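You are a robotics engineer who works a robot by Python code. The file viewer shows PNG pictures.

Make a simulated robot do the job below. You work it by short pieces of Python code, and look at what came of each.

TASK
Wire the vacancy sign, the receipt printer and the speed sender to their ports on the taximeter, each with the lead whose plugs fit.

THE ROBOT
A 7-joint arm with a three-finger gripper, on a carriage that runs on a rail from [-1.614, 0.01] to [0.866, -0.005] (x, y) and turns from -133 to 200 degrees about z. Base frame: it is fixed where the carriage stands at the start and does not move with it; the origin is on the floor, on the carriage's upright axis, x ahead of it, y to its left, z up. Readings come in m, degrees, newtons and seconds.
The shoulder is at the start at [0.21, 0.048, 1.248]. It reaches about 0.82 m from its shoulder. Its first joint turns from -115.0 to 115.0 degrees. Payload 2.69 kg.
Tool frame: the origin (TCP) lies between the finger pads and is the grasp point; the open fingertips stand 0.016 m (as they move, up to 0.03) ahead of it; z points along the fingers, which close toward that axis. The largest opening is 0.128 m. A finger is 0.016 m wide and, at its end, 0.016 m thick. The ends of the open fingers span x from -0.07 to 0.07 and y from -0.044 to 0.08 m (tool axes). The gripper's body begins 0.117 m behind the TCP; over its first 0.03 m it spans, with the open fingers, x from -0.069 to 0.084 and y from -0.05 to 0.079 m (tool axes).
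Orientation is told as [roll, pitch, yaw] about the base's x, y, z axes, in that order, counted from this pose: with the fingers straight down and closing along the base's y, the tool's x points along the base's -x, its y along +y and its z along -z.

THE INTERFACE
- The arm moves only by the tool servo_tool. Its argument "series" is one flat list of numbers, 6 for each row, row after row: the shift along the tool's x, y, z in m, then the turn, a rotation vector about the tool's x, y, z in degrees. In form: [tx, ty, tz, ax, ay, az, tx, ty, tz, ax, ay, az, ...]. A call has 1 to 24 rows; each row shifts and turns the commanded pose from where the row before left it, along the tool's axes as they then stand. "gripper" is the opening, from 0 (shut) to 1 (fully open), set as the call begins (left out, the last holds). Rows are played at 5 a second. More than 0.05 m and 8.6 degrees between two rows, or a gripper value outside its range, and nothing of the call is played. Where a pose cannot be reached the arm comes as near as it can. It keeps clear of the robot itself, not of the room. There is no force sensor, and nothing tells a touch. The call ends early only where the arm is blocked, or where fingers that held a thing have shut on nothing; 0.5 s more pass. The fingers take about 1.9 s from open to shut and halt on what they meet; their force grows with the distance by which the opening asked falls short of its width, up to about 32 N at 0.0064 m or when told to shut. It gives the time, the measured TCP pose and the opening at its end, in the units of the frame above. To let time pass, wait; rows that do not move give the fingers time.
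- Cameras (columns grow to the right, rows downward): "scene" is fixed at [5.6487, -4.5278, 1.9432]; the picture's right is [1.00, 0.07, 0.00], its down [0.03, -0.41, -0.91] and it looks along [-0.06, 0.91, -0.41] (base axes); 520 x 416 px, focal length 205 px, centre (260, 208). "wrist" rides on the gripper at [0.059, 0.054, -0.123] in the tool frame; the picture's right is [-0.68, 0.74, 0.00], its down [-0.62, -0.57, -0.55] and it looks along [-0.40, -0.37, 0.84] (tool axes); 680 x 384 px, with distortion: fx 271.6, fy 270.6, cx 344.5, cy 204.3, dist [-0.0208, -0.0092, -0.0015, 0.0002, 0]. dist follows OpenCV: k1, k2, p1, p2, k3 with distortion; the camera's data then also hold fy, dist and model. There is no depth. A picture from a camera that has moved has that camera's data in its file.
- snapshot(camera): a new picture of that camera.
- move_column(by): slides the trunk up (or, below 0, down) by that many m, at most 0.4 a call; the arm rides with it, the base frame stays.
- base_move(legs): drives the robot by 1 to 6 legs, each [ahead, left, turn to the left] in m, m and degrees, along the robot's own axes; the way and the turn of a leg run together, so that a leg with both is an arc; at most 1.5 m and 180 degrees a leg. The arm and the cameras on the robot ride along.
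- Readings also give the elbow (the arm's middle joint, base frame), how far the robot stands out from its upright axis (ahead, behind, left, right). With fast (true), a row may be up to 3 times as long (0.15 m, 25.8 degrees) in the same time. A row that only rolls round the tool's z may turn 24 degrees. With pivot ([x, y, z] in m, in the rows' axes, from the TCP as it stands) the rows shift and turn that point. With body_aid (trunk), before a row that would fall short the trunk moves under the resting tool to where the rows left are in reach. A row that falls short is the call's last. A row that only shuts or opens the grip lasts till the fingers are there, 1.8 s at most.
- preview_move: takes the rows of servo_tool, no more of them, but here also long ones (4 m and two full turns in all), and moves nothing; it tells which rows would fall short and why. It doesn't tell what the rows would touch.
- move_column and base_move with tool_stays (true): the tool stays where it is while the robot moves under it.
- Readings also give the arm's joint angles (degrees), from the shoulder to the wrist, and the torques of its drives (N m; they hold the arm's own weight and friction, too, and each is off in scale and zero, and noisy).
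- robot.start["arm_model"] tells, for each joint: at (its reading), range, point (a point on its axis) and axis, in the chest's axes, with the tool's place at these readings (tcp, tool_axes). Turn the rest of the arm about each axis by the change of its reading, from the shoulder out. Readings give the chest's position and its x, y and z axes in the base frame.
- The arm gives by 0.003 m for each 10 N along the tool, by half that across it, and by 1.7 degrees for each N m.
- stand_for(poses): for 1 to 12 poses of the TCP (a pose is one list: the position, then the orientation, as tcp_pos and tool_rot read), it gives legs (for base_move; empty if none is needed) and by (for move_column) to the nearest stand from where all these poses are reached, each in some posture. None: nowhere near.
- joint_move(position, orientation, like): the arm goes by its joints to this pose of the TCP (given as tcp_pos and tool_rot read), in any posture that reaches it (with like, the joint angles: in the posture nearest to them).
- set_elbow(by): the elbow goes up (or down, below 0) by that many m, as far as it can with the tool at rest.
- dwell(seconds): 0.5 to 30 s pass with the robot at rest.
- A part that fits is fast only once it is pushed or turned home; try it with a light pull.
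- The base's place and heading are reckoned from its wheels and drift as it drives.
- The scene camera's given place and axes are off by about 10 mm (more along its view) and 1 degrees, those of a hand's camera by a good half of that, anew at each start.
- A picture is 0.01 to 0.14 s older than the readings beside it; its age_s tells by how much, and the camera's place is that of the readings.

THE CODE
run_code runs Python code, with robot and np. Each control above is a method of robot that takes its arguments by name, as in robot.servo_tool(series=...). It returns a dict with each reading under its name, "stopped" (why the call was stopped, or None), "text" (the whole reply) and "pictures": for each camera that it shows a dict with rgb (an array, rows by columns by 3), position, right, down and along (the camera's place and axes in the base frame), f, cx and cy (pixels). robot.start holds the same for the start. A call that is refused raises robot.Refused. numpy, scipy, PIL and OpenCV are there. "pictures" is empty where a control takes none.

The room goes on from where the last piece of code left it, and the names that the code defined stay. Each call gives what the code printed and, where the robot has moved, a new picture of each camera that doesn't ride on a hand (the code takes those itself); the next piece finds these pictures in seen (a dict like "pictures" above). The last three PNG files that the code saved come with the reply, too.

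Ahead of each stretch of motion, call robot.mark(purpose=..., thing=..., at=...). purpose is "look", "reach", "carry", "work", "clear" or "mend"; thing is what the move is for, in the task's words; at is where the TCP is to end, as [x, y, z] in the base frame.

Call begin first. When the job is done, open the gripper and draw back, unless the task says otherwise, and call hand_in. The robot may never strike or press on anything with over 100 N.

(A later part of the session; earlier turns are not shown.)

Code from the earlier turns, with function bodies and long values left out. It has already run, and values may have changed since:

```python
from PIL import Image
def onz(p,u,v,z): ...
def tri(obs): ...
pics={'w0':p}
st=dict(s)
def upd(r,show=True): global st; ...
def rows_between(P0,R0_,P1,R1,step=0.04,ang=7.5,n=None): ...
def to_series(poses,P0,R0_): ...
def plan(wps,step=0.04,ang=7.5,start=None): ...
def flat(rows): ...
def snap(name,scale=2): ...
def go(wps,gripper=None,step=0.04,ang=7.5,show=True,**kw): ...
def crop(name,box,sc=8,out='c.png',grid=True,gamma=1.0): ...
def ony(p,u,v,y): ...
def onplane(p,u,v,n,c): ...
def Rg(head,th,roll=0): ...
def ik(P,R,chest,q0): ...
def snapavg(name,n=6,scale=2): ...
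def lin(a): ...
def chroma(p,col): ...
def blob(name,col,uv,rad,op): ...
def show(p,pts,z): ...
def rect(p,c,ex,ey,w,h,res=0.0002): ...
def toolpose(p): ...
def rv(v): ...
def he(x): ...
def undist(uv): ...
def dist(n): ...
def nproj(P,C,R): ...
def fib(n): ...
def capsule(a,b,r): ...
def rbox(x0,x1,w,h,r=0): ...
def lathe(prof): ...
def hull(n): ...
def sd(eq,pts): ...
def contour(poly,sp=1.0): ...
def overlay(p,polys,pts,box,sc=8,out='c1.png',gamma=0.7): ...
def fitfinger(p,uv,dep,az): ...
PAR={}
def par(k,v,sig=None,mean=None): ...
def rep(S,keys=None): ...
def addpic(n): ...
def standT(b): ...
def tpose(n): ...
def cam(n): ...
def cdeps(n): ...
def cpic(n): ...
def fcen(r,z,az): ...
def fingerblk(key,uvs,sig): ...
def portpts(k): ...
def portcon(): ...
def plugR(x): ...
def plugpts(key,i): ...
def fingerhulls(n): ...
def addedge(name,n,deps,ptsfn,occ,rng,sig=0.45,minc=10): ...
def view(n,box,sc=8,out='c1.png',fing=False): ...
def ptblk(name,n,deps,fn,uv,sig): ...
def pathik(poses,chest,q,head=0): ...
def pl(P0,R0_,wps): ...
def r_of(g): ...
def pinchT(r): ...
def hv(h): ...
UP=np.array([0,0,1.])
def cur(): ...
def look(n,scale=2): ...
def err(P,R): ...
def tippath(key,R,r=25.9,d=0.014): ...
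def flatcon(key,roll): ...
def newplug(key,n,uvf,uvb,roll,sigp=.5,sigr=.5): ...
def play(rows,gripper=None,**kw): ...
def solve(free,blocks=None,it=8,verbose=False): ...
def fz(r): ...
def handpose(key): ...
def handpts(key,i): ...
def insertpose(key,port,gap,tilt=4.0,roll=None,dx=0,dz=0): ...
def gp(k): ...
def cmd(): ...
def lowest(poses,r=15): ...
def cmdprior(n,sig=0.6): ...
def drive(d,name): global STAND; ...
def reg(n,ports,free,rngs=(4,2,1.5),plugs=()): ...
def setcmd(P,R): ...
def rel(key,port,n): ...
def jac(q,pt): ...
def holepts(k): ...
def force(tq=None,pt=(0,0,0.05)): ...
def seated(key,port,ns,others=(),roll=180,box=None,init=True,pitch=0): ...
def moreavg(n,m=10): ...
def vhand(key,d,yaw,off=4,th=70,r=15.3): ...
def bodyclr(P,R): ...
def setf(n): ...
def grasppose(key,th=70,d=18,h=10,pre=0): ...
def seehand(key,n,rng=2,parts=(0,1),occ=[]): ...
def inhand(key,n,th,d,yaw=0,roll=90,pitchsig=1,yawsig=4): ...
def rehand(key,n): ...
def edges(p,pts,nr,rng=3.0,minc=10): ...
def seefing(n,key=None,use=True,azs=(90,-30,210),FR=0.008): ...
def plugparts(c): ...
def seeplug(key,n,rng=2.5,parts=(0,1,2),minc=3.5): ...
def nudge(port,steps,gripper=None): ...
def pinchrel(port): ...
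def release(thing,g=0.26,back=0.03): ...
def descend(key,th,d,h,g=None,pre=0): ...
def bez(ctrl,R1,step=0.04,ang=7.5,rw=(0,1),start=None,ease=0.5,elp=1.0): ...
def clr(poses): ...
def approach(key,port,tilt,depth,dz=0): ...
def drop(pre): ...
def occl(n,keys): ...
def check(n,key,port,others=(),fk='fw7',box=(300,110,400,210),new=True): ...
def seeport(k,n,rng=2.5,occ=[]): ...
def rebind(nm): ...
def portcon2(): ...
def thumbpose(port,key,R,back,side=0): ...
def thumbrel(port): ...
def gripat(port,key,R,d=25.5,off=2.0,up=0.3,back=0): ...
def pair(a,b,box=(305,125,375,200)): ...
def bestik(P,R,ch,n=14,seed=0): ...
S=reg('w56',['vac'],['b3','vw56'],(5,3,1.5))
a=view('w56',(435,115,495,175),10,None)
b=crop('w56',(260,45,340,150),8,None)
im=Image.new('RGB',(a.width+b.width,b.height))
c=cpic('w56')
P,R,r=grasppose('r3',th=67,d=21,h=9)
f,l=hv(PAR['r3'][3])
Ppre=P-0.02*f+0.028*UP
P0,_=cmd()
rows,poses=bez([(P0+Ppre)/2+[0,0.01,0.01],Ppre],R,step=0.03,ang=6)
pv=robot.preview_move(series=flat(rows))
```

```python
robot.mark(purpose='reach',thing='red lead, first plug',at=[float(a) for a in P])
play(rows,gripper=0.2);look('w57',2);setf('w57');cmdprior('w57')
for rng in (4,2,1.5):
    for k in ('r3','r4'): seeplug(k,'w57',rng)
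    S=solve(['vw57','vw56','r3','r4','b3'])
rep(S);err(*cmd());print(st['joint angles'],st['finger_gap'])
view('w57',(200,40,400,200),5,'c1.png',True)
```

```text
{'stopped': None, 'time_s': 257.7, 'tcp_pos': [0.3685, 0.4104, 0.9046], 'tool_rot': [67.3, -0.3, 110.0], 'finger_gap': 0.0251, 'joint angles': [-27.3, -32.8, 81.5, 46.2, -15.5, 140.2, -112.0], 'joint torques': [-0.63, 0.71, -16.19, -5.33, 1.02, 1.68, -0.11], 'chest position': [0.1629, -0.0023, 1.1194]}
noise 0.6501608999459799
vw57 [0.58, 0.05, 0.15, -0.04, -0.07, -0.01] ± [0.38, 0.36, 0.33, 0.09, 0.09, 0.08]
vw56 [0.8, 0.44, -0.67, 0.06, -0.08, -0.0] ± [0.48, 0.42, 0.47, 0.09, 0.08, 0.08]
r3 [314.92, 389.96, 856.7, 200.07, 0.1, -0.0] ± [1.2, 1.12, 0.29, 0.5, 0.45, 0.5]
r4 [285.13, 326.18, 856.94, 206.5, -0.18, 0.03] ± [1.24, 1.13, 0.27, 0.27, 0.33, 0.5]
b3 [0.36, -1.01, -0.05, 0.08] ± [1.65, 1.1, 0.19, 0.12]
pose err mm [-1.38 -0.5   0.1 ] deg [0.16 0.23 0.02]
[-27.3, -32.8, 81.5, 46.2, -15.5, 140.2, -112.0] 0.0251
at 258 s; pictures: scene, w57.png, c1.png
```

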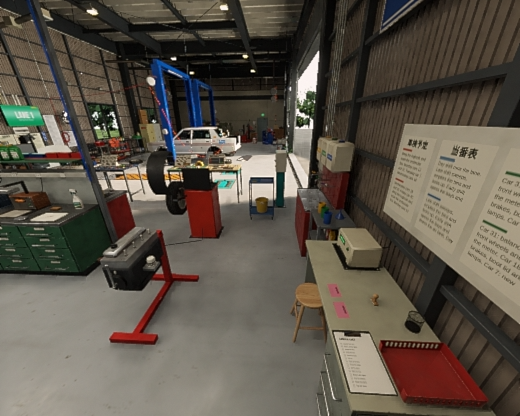

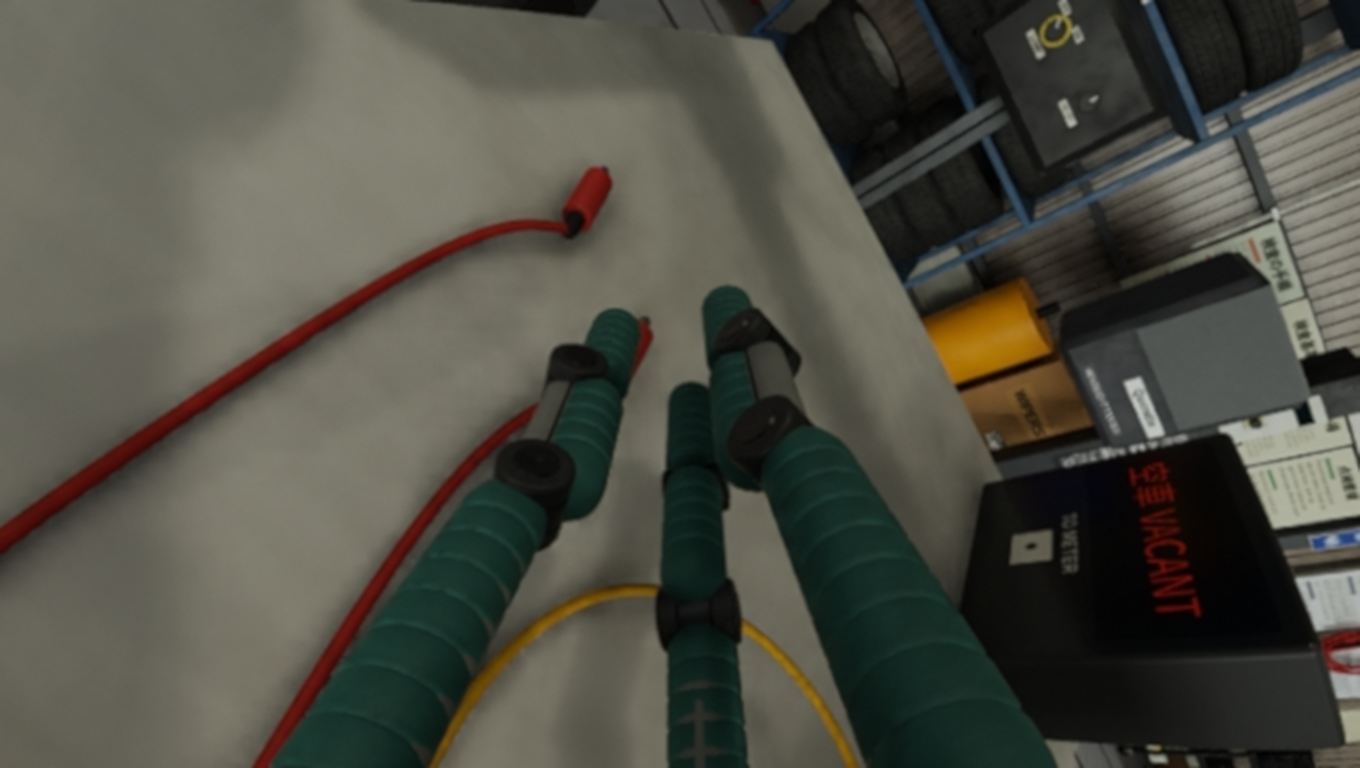

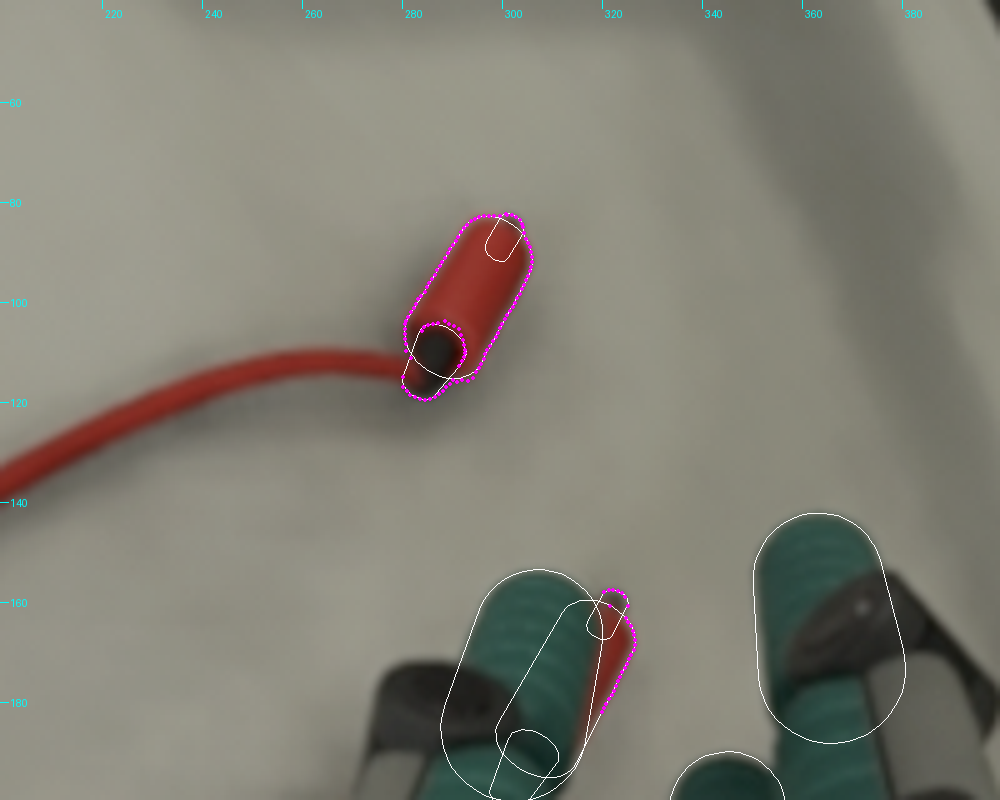

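```python
S=reg('w57',['vac'],['vw57','vw56','r3','r4','b3'],(3,1.5),plugs=('r3','r4'));rep(S);err(*cmd())
P,R,r=grasppose('r3',th=67,d=21,h=9.2)
print([round(1000*((P+R@fcen(r_,fz(r_),-30))[2]-.858),2) for r_ in (20.7,19.2,16.1)],clr([(P,R)]))
P,R=descend('r3',67,21,9.2,g=0.175)
look('w58',0);setf('w58');cmdprior('w58')
S=reg('w58',['vac'],['vw58'],(4,2,1.5),plugs=('r3','r4'));rep(S);err(P,R);print(st['finger_gap'])
view('w58',(280,120,400,220),8,'c1.png',True)
```

```text
vw57 [0.35, 0.18, -0.01, 0.0, -0.04, 0.12] ± [0.37, 0.36, 0.3, 0.06, 0.08, 0.07]
vw56 [1.28, 0.15, -0.42, 0.07, -0.08, -0.13] ± [0.43, 0.4, 0.46, 0.08, 0.08, 0.07]
r3 [314.69, 389.23, 856.75, 200.1, -0.02, -0.01] ± [1.06, 0.93, 0.29, 0.5, 0.45, 0.5]
r4 [285.08, 325.45, 857.02, 206.58, -0.15, 0.03] ± [1.14, 0.94, 0.26, 0.27, 0.33, 0.5]
b3 [0.27, -1.93, -0.06, 0.12] ± [1.69, 0.93, 0.19, 0.13]
pose err mm [-1.62 -0.38 -0.06] deg [0.19 0.25 0.15]
[np.float64(-1.0), np.float64(-0.22), np.float64(1.42)] [26]
{'stopped': None, 'time_s': 258.9, 'tcp_pos': [0.3549, 0.4055, 0.878], 'tool_rot': [67.5, 0.0, 110.0], 'finger_gap': 0.0225, 'joint angles': [-25.5, -36.2, 84.2, 47.4, -9.7, 133.0, -108.2], 'joint torques': [-0.89, -0.12, -16.34, -5.13, 1.36, 1.25, -0.14], 'chest position': [0.163, -0.0025, 1.1195]}
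noise 1.2474225808060526
vw58 [1.01, 0.92, -0.04, 0.07, -0.11, -0.02] ± [0.11, 0.06, 0.12, 0.04, 0.06, 0.02]
pose err mm [1.6  0.99 0.43] deg [-0.06  0.23 -0.12]
0.0225
at 259 s; pictures: scene, c1.png
```

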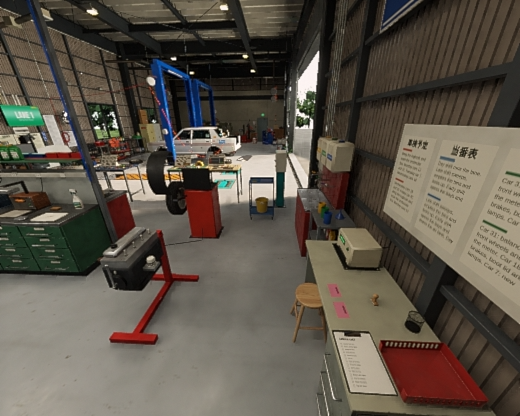

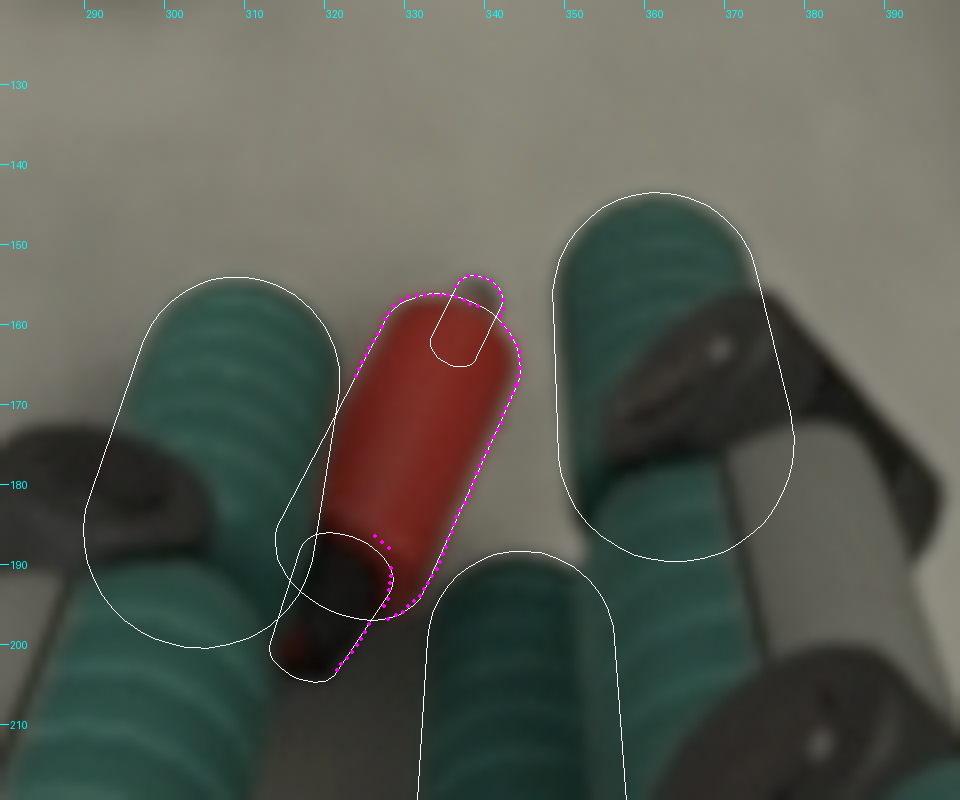

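```python
play([[0]*6],gripper=0.0);look('w59',0);setf('w59');cmdprior('w59')
S=reg('w59',['vac'],['vw59'],(4,2,1.5),plugs=('r4',));rep(S);print(st['finger_gap'])
inhand('rA','w59',67,22.8,0,0)
a=view('w59',(295,130,385,220),7,None,True);b=crop('w59',(295,130,385,220),7,None,gamma=.7);im=Image.new('RGB',(a.width*2,a.height));im.paste(a,(0,0));im.paste(b,(a.width,0));im.save('c1.png')
```

```text
{'stopped': None, 'time_s': 264.0, 'tcp_pos': [0.3547, 0.4056, 0.8777], 'tool_rot': [67.3, 0.0, 110.0], 'finger_gap': 0.0148, 'joint angles': [-25.5, -36.3, 84.2, 47.4, -9.7, 132.9, -108.1], 'joint torques': [-0.88, 0.63, -16.69, -5.27, 1.13, 1.69, -0.11], 'chest position': [0.1629, -0.0024, 1.1194]}
noise 1.821778546120625
vw59 [0.5, 0.78, -0.23, 0.08, -0.05, -0.08] ± [0.21, 0.14, 0.21, 0.05, 0.07, 0.04]
0.0148
prior [22.8   0.   -2.97  0.    0.    0.  ]
rA [23.15, 0.03, -3.43, -0.32, 0.25, -0.08] ± [0.41, 0.17, 0.33, 0.36, 0.62, 1.49]
at 265 s; pictures: scene, c1.png
```

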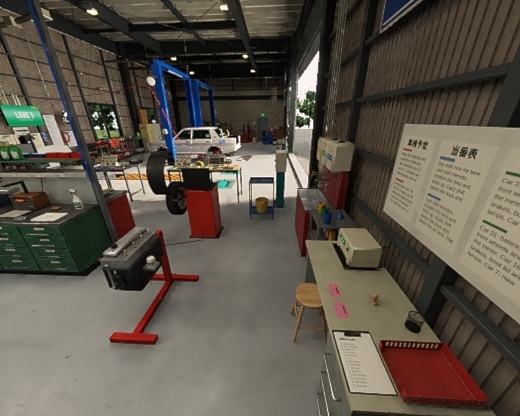

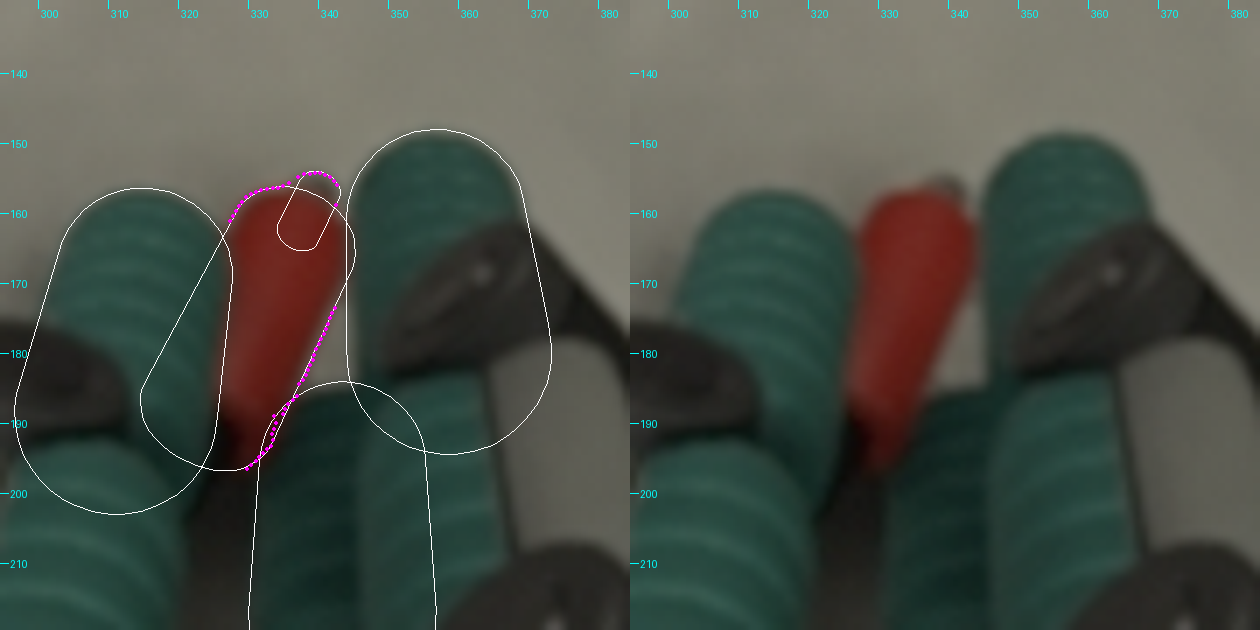

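```python
Pe,Re=insertpose('rA','sign',20,tilt=0);f,l=hv(90+PAR['psign'][3]);P0,_=cmd()
rows,poses=bez([P0+[0.005,0.005,0.07],[0.378,0.49,0.955],Pe-0.05*f+[0,0,0.005],Pe],Re,step=0.03,ang=7.5,rw=(0.04,0.9))
print(len(rows),clr(poses));pv=robot.preview_move(series=flat(rows[:24]));print(pv['text'])
if 'every row is in reach' in pv['text']:
    robot.mark(purpose='carry',thing='red lead, first plug, to the taximeter SIGN port',at=[float(a) for a in insertpose('rA','sign',-7.6,tilt=0)[0]])
    play(rows);look('w60',2);pics['w60']['fk']='fw59';cmdprior('w60');print(st['finger_gap'])
    rehand('rA','w60');check('w60','rA','sign',('vac',),fk='fw59',box=(300,110,400,210),new=False)
```

```text
22 [33, 41, 49, 57, 65, 71, 77, 81, 84, 86, 86, 85, 83, 80, 77, 75, 72, 69, 67, 66, 65, 64]
every row is in reach
{'stopped': None, 'time_s': 272.3, 'tcp_pos': [0.3776, 0.5884, 0.9155], 'tool_rot': [67.3, 0.3, 0.1], 'finger_gap': 0.0143, 'joint angles': [11.5, -101.5, 59.1, 104.9, 163.3, 60.1, -105.7], 'joint torques': [-0.63, 0.89, -16.47, -5.53, 0.29, 1.84, -0.09], 'chest position': [0.1624, -0.0009, 1.1212]}
noise 3.7174816862053435
0.0143
rA [23.24, 0.33, -3.22, 0.46, -0.72, 0.03] ± [0.28, 0.14, 0.27, 0.37, 0.67, 1.49]
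vw60 [1.0, 0.41, 0.17, 0.02, -0.16, -0.14] ± [0.13, 0.2, 0.16, 0.08, 0.04, 0.05]
pose err mm [2.02 0.68 0.13] deg [0.05 0.07 0.03]
tip right/depth/up [  1.57 -19.21   0.52] yaw,pitch,roll [ 0.8 -1.   0.2]
at 273 s; pictures: scene, w60.png, c1.png
```

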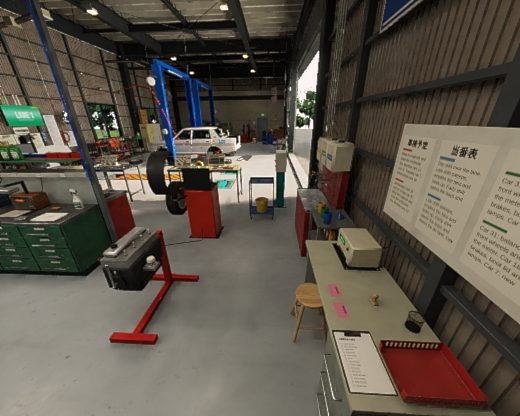

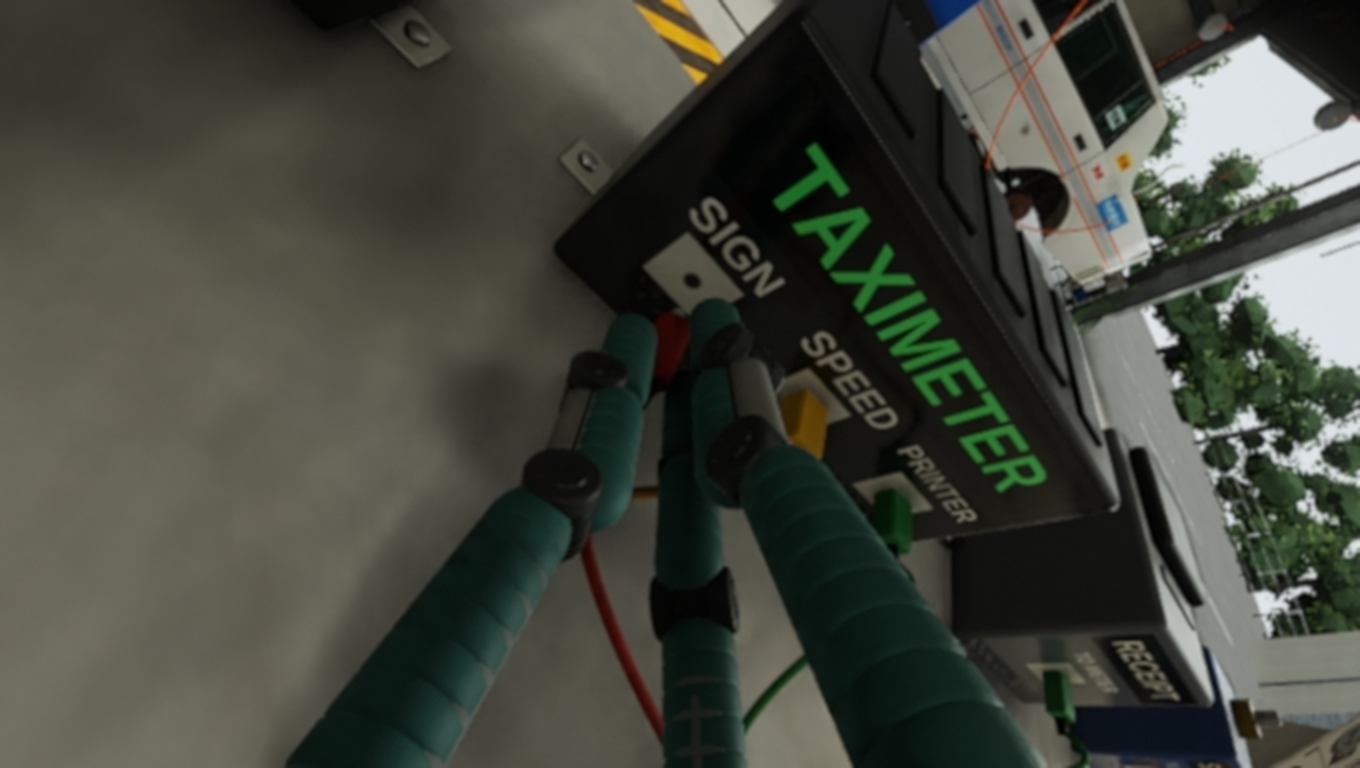

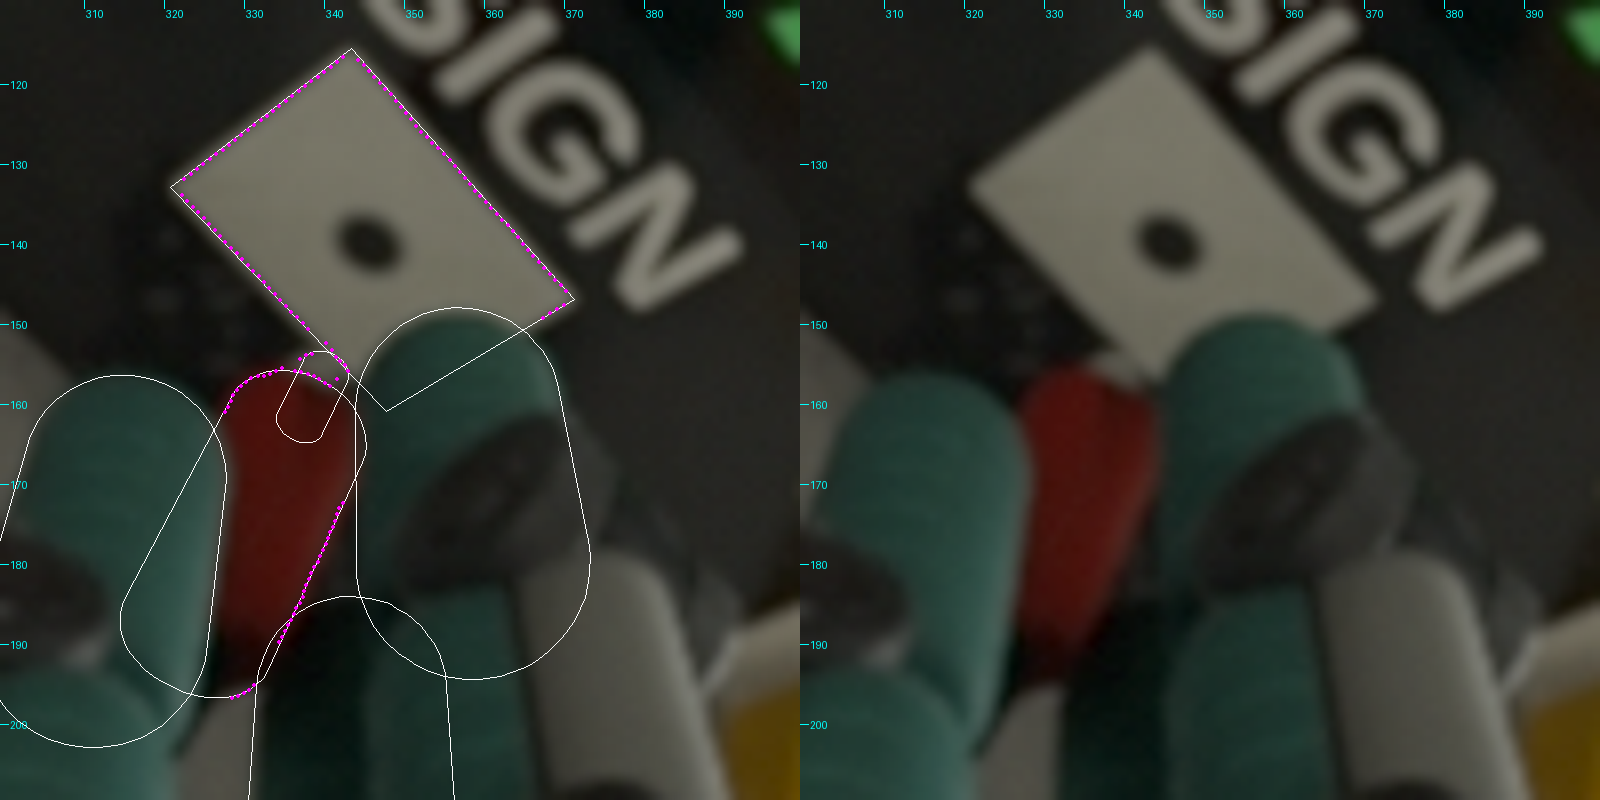

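```python
def check2(n,key,port,others,plugs,fk_,box=(315,130,375,190),new=True,re=True):
    if new: look(n,0);cmdprior(n)
    pics[n]['fk']=fk_
    if re: rehand(key,n)
    t,Rc=he(PAR['he']);occ=[(hull(nproj(handpts(key,i),t,Rc)),2.5) for i in (0,1)]
    for rng in (5,3,1.5):
        for k in (port,)+tuple(others): seeport(k,n,rng,occ+occl(n,plugs))
        S=solve(['v'+n])
    rep(S);err(*cmd());o=rel(key,port,n);seehand(key,n,1.5)
    a=view(n,box,12,None,True);b=crop(n,box,12,None,gamma=.7)
    from PIL import ImageDraw
    x=PAR['p'+port];f,l=hv(90+x[3]);ring=np.array([(x[:3]+3.25*(np.cos(t_)*l+np.sin(t_)*UP))/1000 for t_ in np.linspace(0,2*np.pi,30)])
    uv=dist(nproj(ring,*cam(n)));ImageDraw.Draw(a).line([tuple((p_-box[:2]+.5)*12) for p_ in uv],fill='yellow')
    im=Image.new('RGB',(a.width*2,a.height));im.paste(a,(0,0));im.paste(b,(a.width,0));im.save('c1.png')
    drop(f'{key}|{n}|');return o
o=check2('w60','rA','sign',('prn','rec','speed'),['gS','gT','yS'],'fw59',new=False,re=False)
f,l=hv(90+PAR['psign'][3]);P0,Ra=cmd()
print(robot.preview_move(series=flat(to_series([(P0+f*a,Ra) for a in (.01,.02,.03,.042)],P0,Ra)))['text'])
```

```text
vw60 [1.15, 0.7, -0.05, 0.01, 0.01, -0.08] ± [0.05, 0.05, 0.1, 0.08, 0.01, 0.01]
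pose err mm [ 2.17  0.98 -0.09] deg [0.04 0.24 0.09]
tip right/depth/up [  1.59 -18.92   0.29] yaw,pitch,roll [ 0.9 -1.   0.4]
every row is in reach
at 276 s; pictures: scene, c1.png
```

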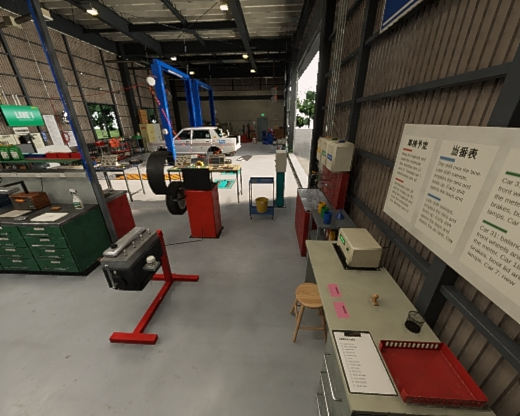

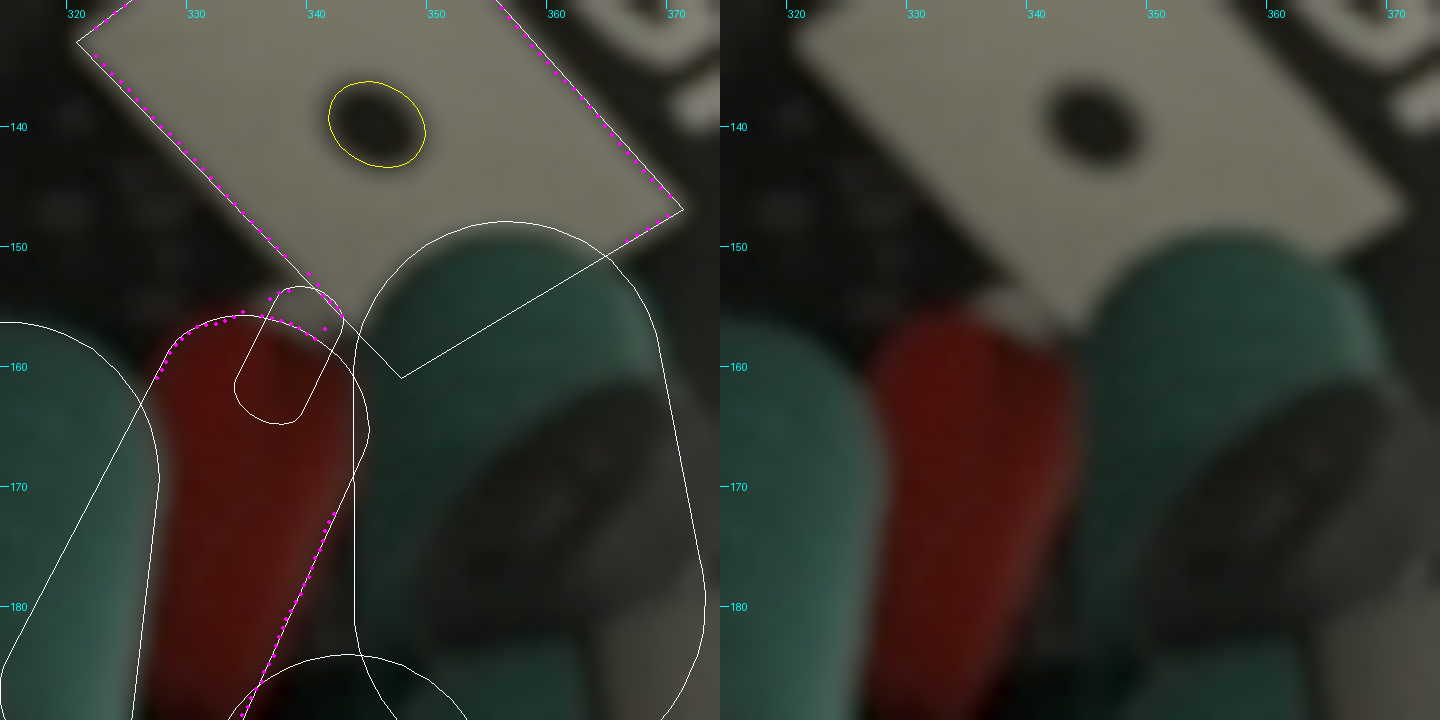

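```python
nudge('sign',[(-1.0,7,-.15),(-.8,6,-.15),(0,3,0)])
o=check2('w61','rA','sign',('prn','rec'),['gS','gT','yS'],'fw59');print(st['joint angles'],st['finger_gap']);TQ0=np.array(st['joint torques'])
```

```text
{'stopped': None, 'time_s': 278.8, 'tcp_pos': [0.3747, 0.6034, 0.9146], 'tool_rot': [67.3, 0.3, 0.1], 'finger_gap': 0.0143, 'joint angles': [6.8, -97.4, 59.6, 103.8, 164.2, 59.3, -105.6], 'joint torques': [-0.98, 0.34, -16.26, -6.07, 0.16, 1.74, -0.12], 'chest position': [0.1623, -0.0012, 1.1212]}
noise 2.0772793080380048
rA [23.51, 0.52, -3.74, 1.13, 0.7, -0.04] ± [0.28, 0.14, 0.26, 0.38, 0.62, 1.49]
vw61 [2.03, 1.32, -0.72, -0.03, 0.05, -0.02] ± [0.06, 0.16, 0.14, 0.08, 0.03, 0.03]
pose err mm [ 2.01  1.07 -0.94] deg [-0.    0.25  0.13]
tip right/depth/up [-0.69 -2.57 -1.6 ] yaw,pitch,roll [1.6 0.4 0.3]
[6.8, -97.4, 59.6, 103.8, 164.2, 59.3, -105.6] 0.0143
at 280 s; pictures: scene, c1.png
```

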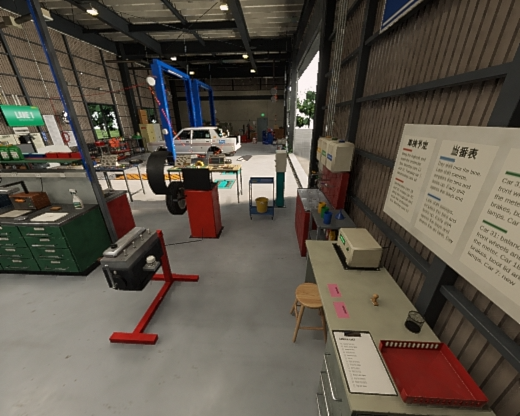

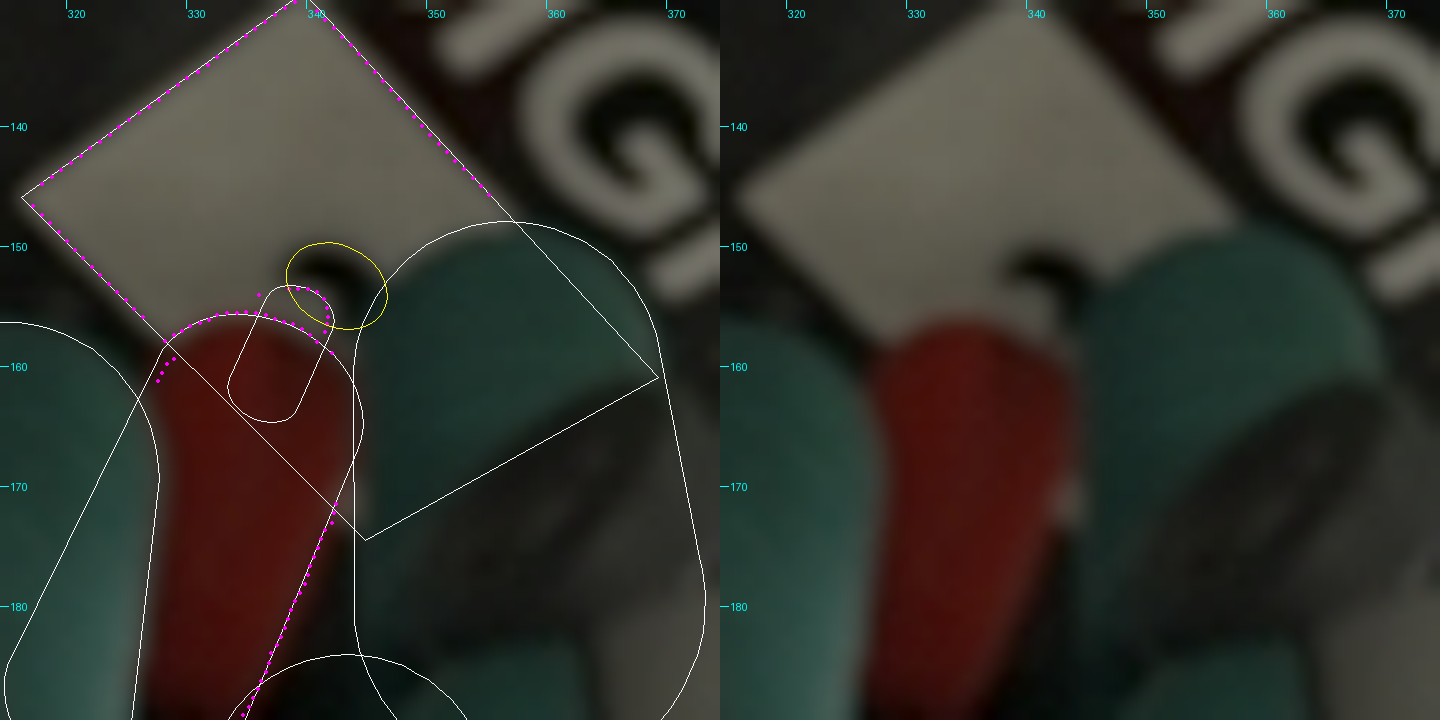

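```python
nudge('sign',[(0.4,0.8,1.4),(0,1.2,0)])
o=check2('w62','rA','sign',('prn','rec'),['gS','gT','yS'],'fw59');print(st['joint angles'],st['finger_gap']);force()
```

```text
{'stopped': None, 'time_s': 282.6, 'tcp_pos': [0.3738, 0.6059, 0.9166], 'tool_rot': [67.3, 0.2, 0.1], 'finger_gap': 0.0143, 'joint angles': [1.1, -91.9, 58.1, 108.2, 163.4, 62.9, -106.9], 'joint torques': [-0.63, 0.41, -15.76, -5.94, 0.2, 1.71, -0.14], 'chest position': [0.1623, -0.001, 1.1212]}
noise 1.777638433275808
rA [23.56, 0.38, -3.8, 0.76, 0.88, -0.07] ± [0.32, 0.15, 0.29, 0.43, 0.7, 1.49]
vw62 [2.62, 0.4, -0.5, 0.01, 0.08, -0.16] ± [0.06, 0.16, 0.14, 0.08, 0.03, 0.03]
pose err mm [ 1.48  0.45 -0.82] deg [-0.02  0.2   0.07]
tip right/depth/up [-0.55 -1.14 -0.18] yaw,pitch,roll [1.2 0.6 0.2]
[1.1, -91.9, 58.1, 108.2, 163.4, 62.9, -106.9] 0.0143
force by hand [ 0.2 -0.6 -0.1] [0.6]
at 284 s; pictures: scene, c1.png
```

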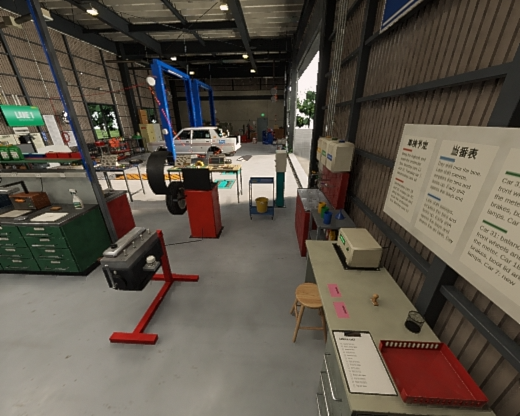

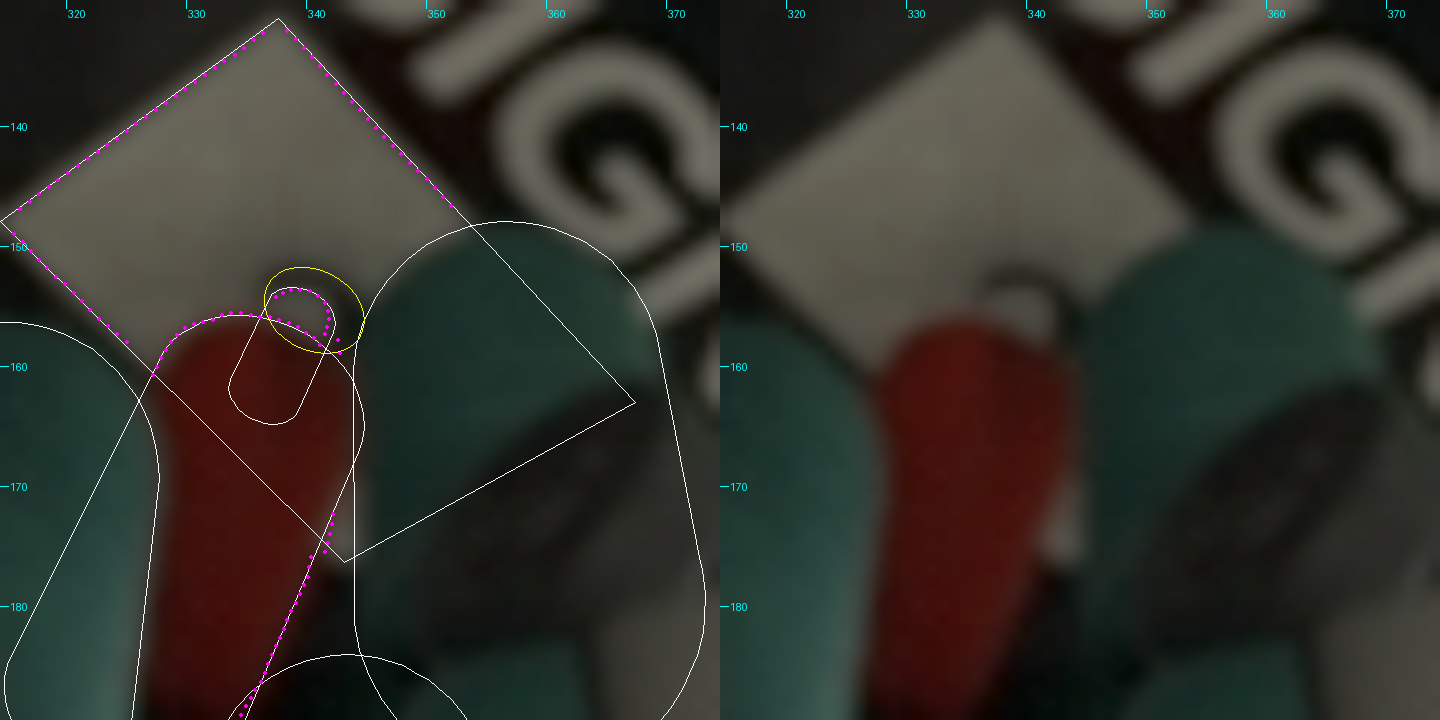

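```python
TQ0=(TQ0+np.array(st['joint torques']))/2
robot.mark(purpose='work',thing='red lead, first plug, into the taximeter SIGN port',at=[float(a) for a in insertpose('rA','sign',-7.6,tilt=0)[0]])
nudge('sign',[(0.4,1.2,0.3),(0,2.8,0),(0,3,0)])
o=check2('w63','rA','sign',('prn','rec'),['gS','gT','yS'],'fw59',box=(305,130,365,190));print(st['joint angles'],st['finger_gap']);force()
```

```text
{'stopped': None, 'time_s': 284.8, 'tcp_pos': [0.3754, 0.6087, 0.9166], 'tool_rot': [67.1, 0.4, 0.2], 'finger_gap': 0.0145, 'joint angles': [-0.6, -90.1, 57.9, 108.2, 163.3, 62.1, -106.4], 'joint torques': [-0.86, 1.65, -17.61, -7.69, 0.42, 2.59, -0.11], 'chest position': [0.1617, -0.0009, 1.1206]}
noise 1.6748725888555582
rA [24.04, 0.24, -2.23, 0.03, -3.12, -0.21] ± [0.38, 0.19, 0.38, 0.54, 1.05, 1.5]
vw63 [2.04, 1.51, -0.2, 0.02, -0.06, -0.06] ± [0.06, 0.17, 0.15, 0.09, 0.03, 0.03]
pose err mm [ 1.33 -2.18 -0.98] deg [-0.26  0.24  0.24]
tip right/depth/up [-0.21  3.61  1.84] yaw,pitch,roll [ 0.6 -3.1  0.1]
[-0.6, -90.1, 57.9, 108.2, 163.3, 62.1, -106.4] 0.0145
force by hand [1.5 5.2 0.6] [2.5]
at 286 s; pictures: scene, c1.png
```

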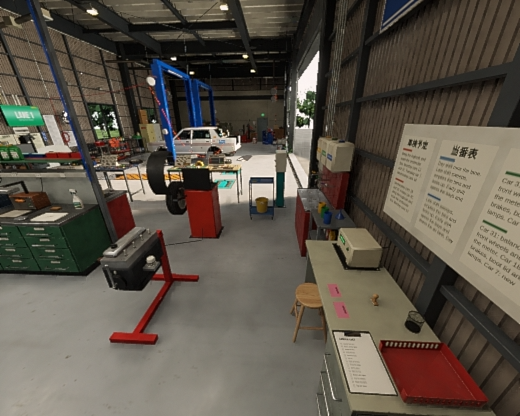

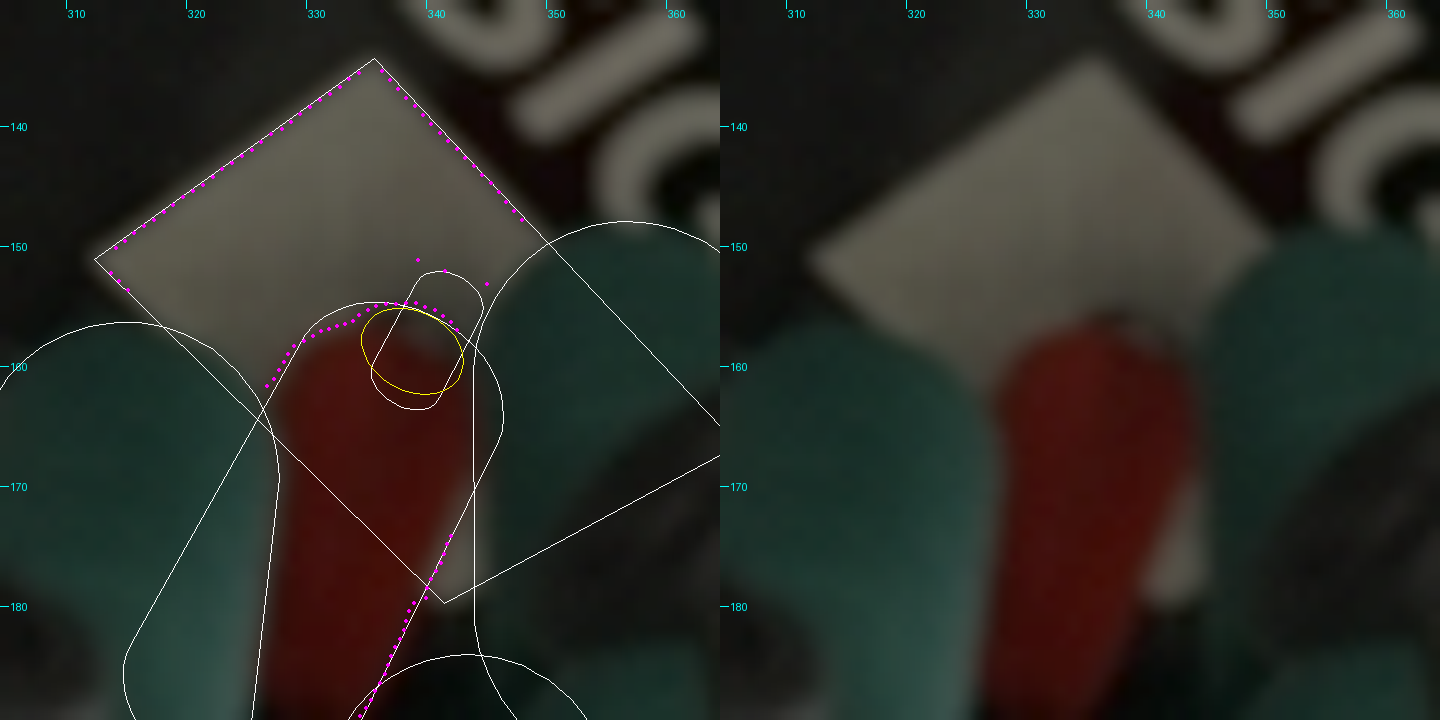

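```python
PAR['rA']=np.array([23.56,0.38,-3.8,0.76,0.88,0.]);rel('rA','sign','w63')
nudge('sign',[(0,3,0.1),(0,3,0.1),(0,3,0.1)])
o=check2('w64','rA','sign',('prn','rec'),['gS','gT','yS'],'fw59',box=(305,135,365,195),re=False);print(st['joint angles'],st['finger_gap']);force();pinchrel('sign')
```

```text
tip right/depth/up [-0.45  3.13 -0.26] yaw,pitch,roll [1.3 0.9 0.3]
{'stopped': None, 'time_s': 288.7, 'tcp_pos': [0.3755, 0.615, 0.9168], 'tool_rot': [66.6, 0.3, -0.1], 'finger_gap': 0.0145, 'joint angles': [-3.1, -87.8, 58.1, 107.9, 163.9, 61.7, -106.4], 'joint torques': [-1.86, 1.7, -18.29, -9.05, 0.44, 2.91, -0.05], 'chest position': [0.162, -0.0019, 1.1229]}
noise 2.2205766976145873
vw64 [1.71, 1.53, -0.4, 0.11, 0.0, -0.06] ± [0.06, 0.17, 0.15, 0.09, 0.03, 0.03]
pose err mm [ 1.24 -4.66 -1.42] deg [-0.52  0.24 -0.07]
tip right/depth/up [-0.25  9.56 -0.63] yaw,pitch,roll [1.  1.1 0.3]
[-3.1, -87.8, 58.1, 107.9, 163.9, 61.7, -106.4] 0.0145
force by hand [ 1.4 10.8 -0.5] [4.6]
pinch right/depth/up [  0.39 -21.59   3.51] body 92.0
at 290 s; pictures: scene, c1.png
```

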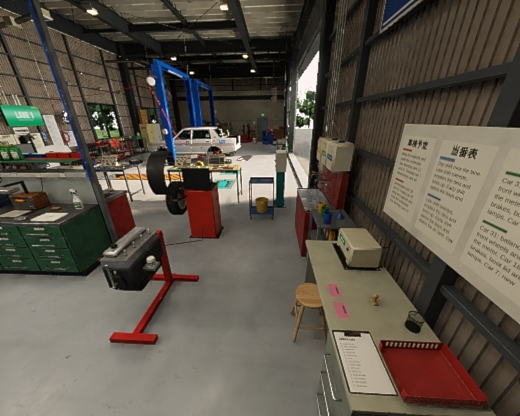

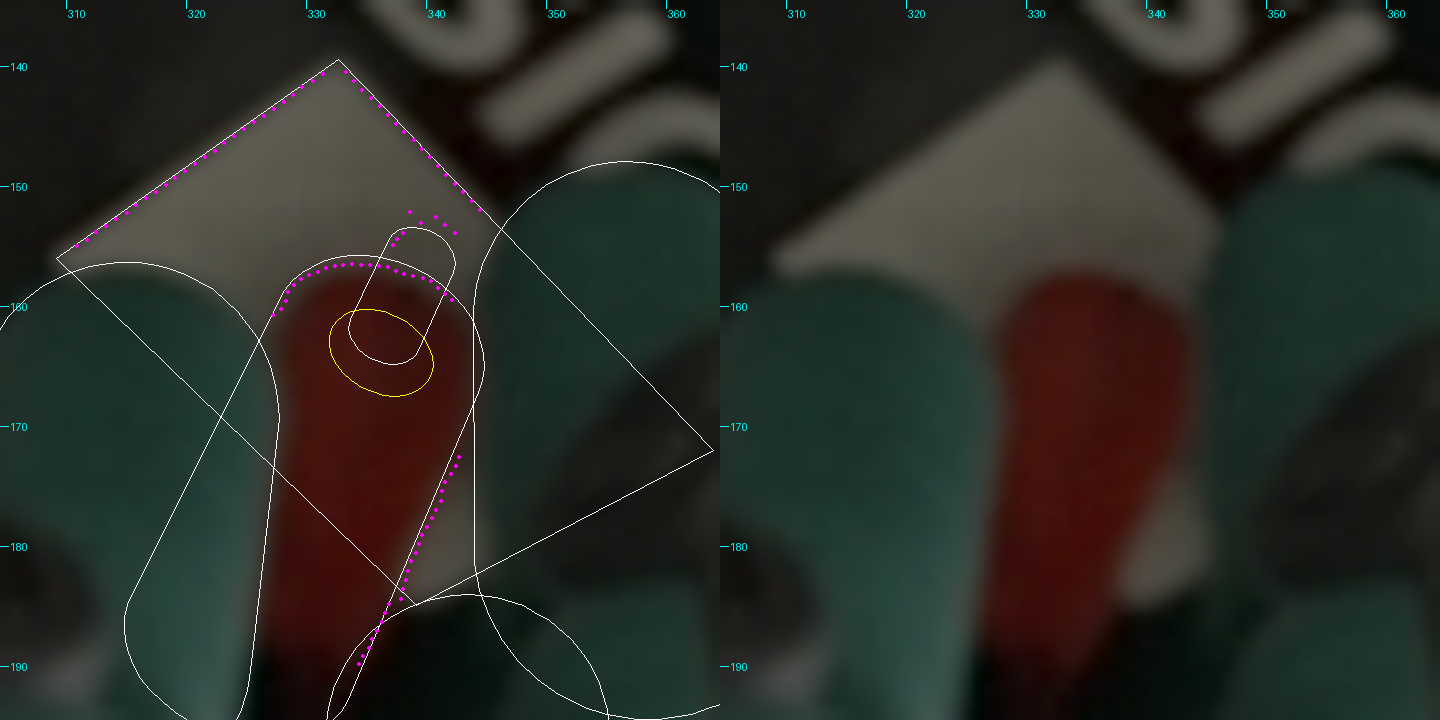

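```python
nudge('sign',[(0,3,0.15),(0,3,0.15)])
o=check2('w65','rA','sign',('prn','rec'),['gS','gT','yS'],'fw59',box=(305,135,365,195),re=False);print(st['joint angles'],st['finger_gap']);force();pinchrel('sign')
```

```text
{'stopped': None, 'time_s': 292.5, 'tcp_pos': [0.3748, 0.6162, 0.9155], 'tool_rot': [66.2, 0.3, 0.0], 'finger_gap': 0.0145, 'joint angles': [-4.9, -85.9, 58.1, 108.3, 164.0, 61.3, -106.3], 'joint torques': [-3.27, 1.59, -20.44, -12.08, 0.46, 3.98, -0.1], 'chest position': [0.1623, -0.0037, 1.1247]}
noise 1.5575532316137404
vw65 [2.51, 1.74, -0.58, 0.18, -0.05, -0.16] ± [0.06, 0.17, 0.16, 0.09, 0.03, 0.03]
pose err mm [ 1.37 -9.64 -2.62] deg [-0.98  0.18 -0.14]
tip right/depth/up [-0.   10.41 -1.94] yaw,pitch,roll [1.  1.6 0.3]
[-4.9, -85.9, 58.1, 108.3, 164.0, 61.3, -106.3] 0.0145
force by hand [ 1.2 19.  -0.1] [3.9]
pinch right/depth/up [  0.6  -20.71   2.45] body 92.1
at 294 s; pictures: scene, c1.png
```

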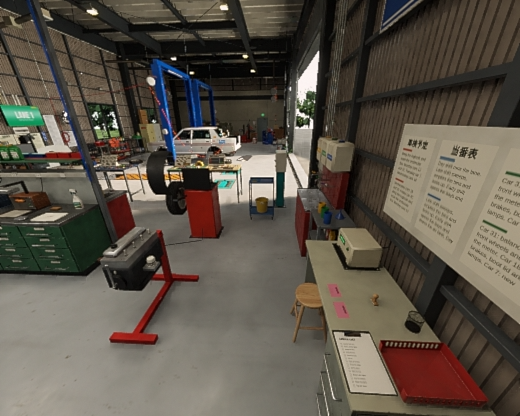

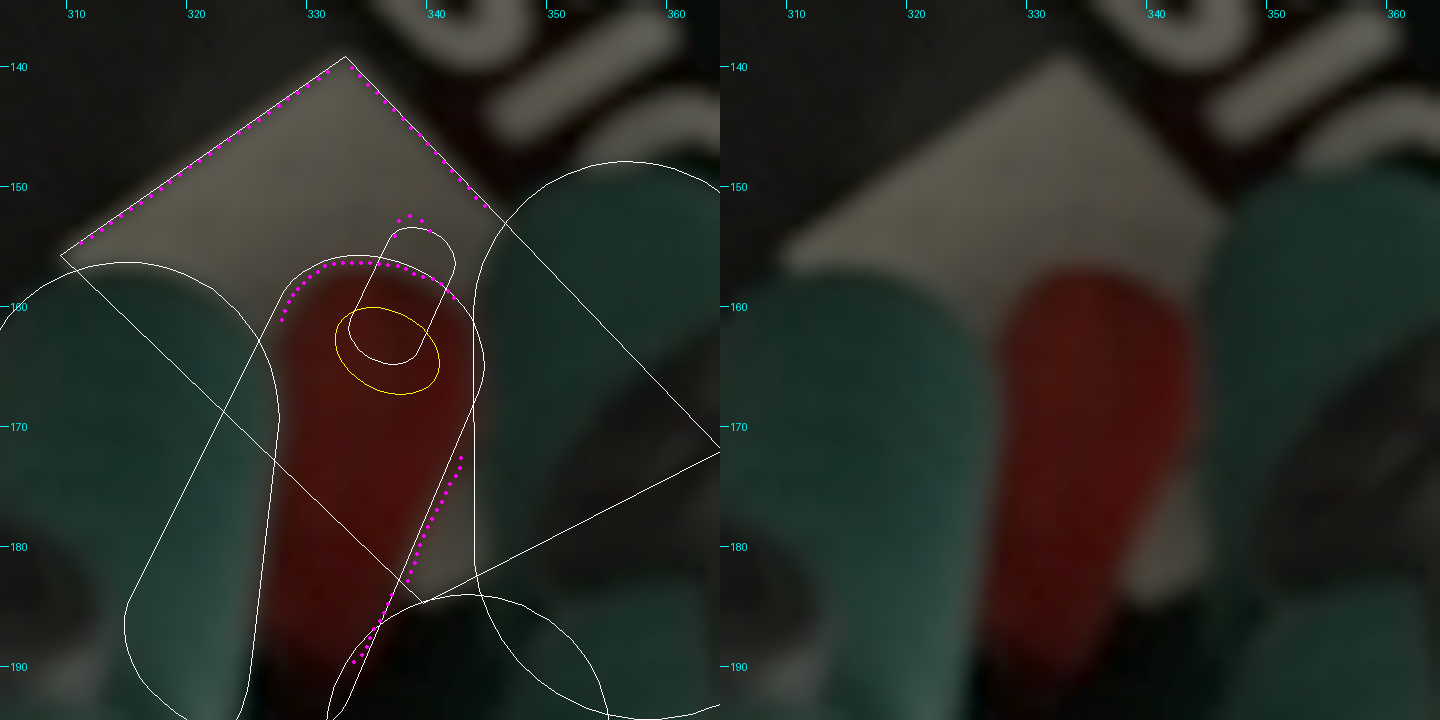

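```python
nudge('sign',[(0,3,0.7),(0,0,0),(0,-4.5,-.7),(0,-5,-.6),(0,-4,-.2),(0,-2.5,0)])
o=check2('w66','rA','sign',('prn','rec'),['gS','gT','yS'],'fw59',box=(305,135,365,195),re=False);print(st['joint angles'],st['finger_gap']);force();pinchrel('sign')
```

```text
{'stopped': None, 'time_s': 296.9, 'tcp_pos': [0.3749, 0.6162, 0.9154], 'tool_rot': [67.1, 0.3, 0.1], 'finger_gap': 0.0145, 'joint angles': [-3.9, -86.9, 58.5, 108.8, 163.1, 63.9, -107.0], 'joint torques': [1.02, 1.4, -16.81, -5.34, 0.49, 2.26, -0.14], 'chest position': [0.1627, 0.0005, 1.124]}
noise 4.2741882500375405
vw66 [2.27, 1.15, 0.26, 0.04, 0.16, -0.08] ± [0.06, 0.17, 0.15, 0.09, 0.03, 0.03]
pose err mm [ 1.29  2.3  -0.89] deg [-0.12  0.41  0.08]
tip right/depth/up [-0.44  9.67 -0.24] yaw,pitch,roll [1.2 0.7 0.5]
[-3.9, -86.9, 58.5, 108.8, 163.1, 63.9, -107.0] 0.0145
force by hand [ 1.5 -5.7  3.8] [0.9]
pinch right/depth/up [  0.3  -21.51   3.68] body 91.0
at 298 s; pictures: scene, c1.png
```

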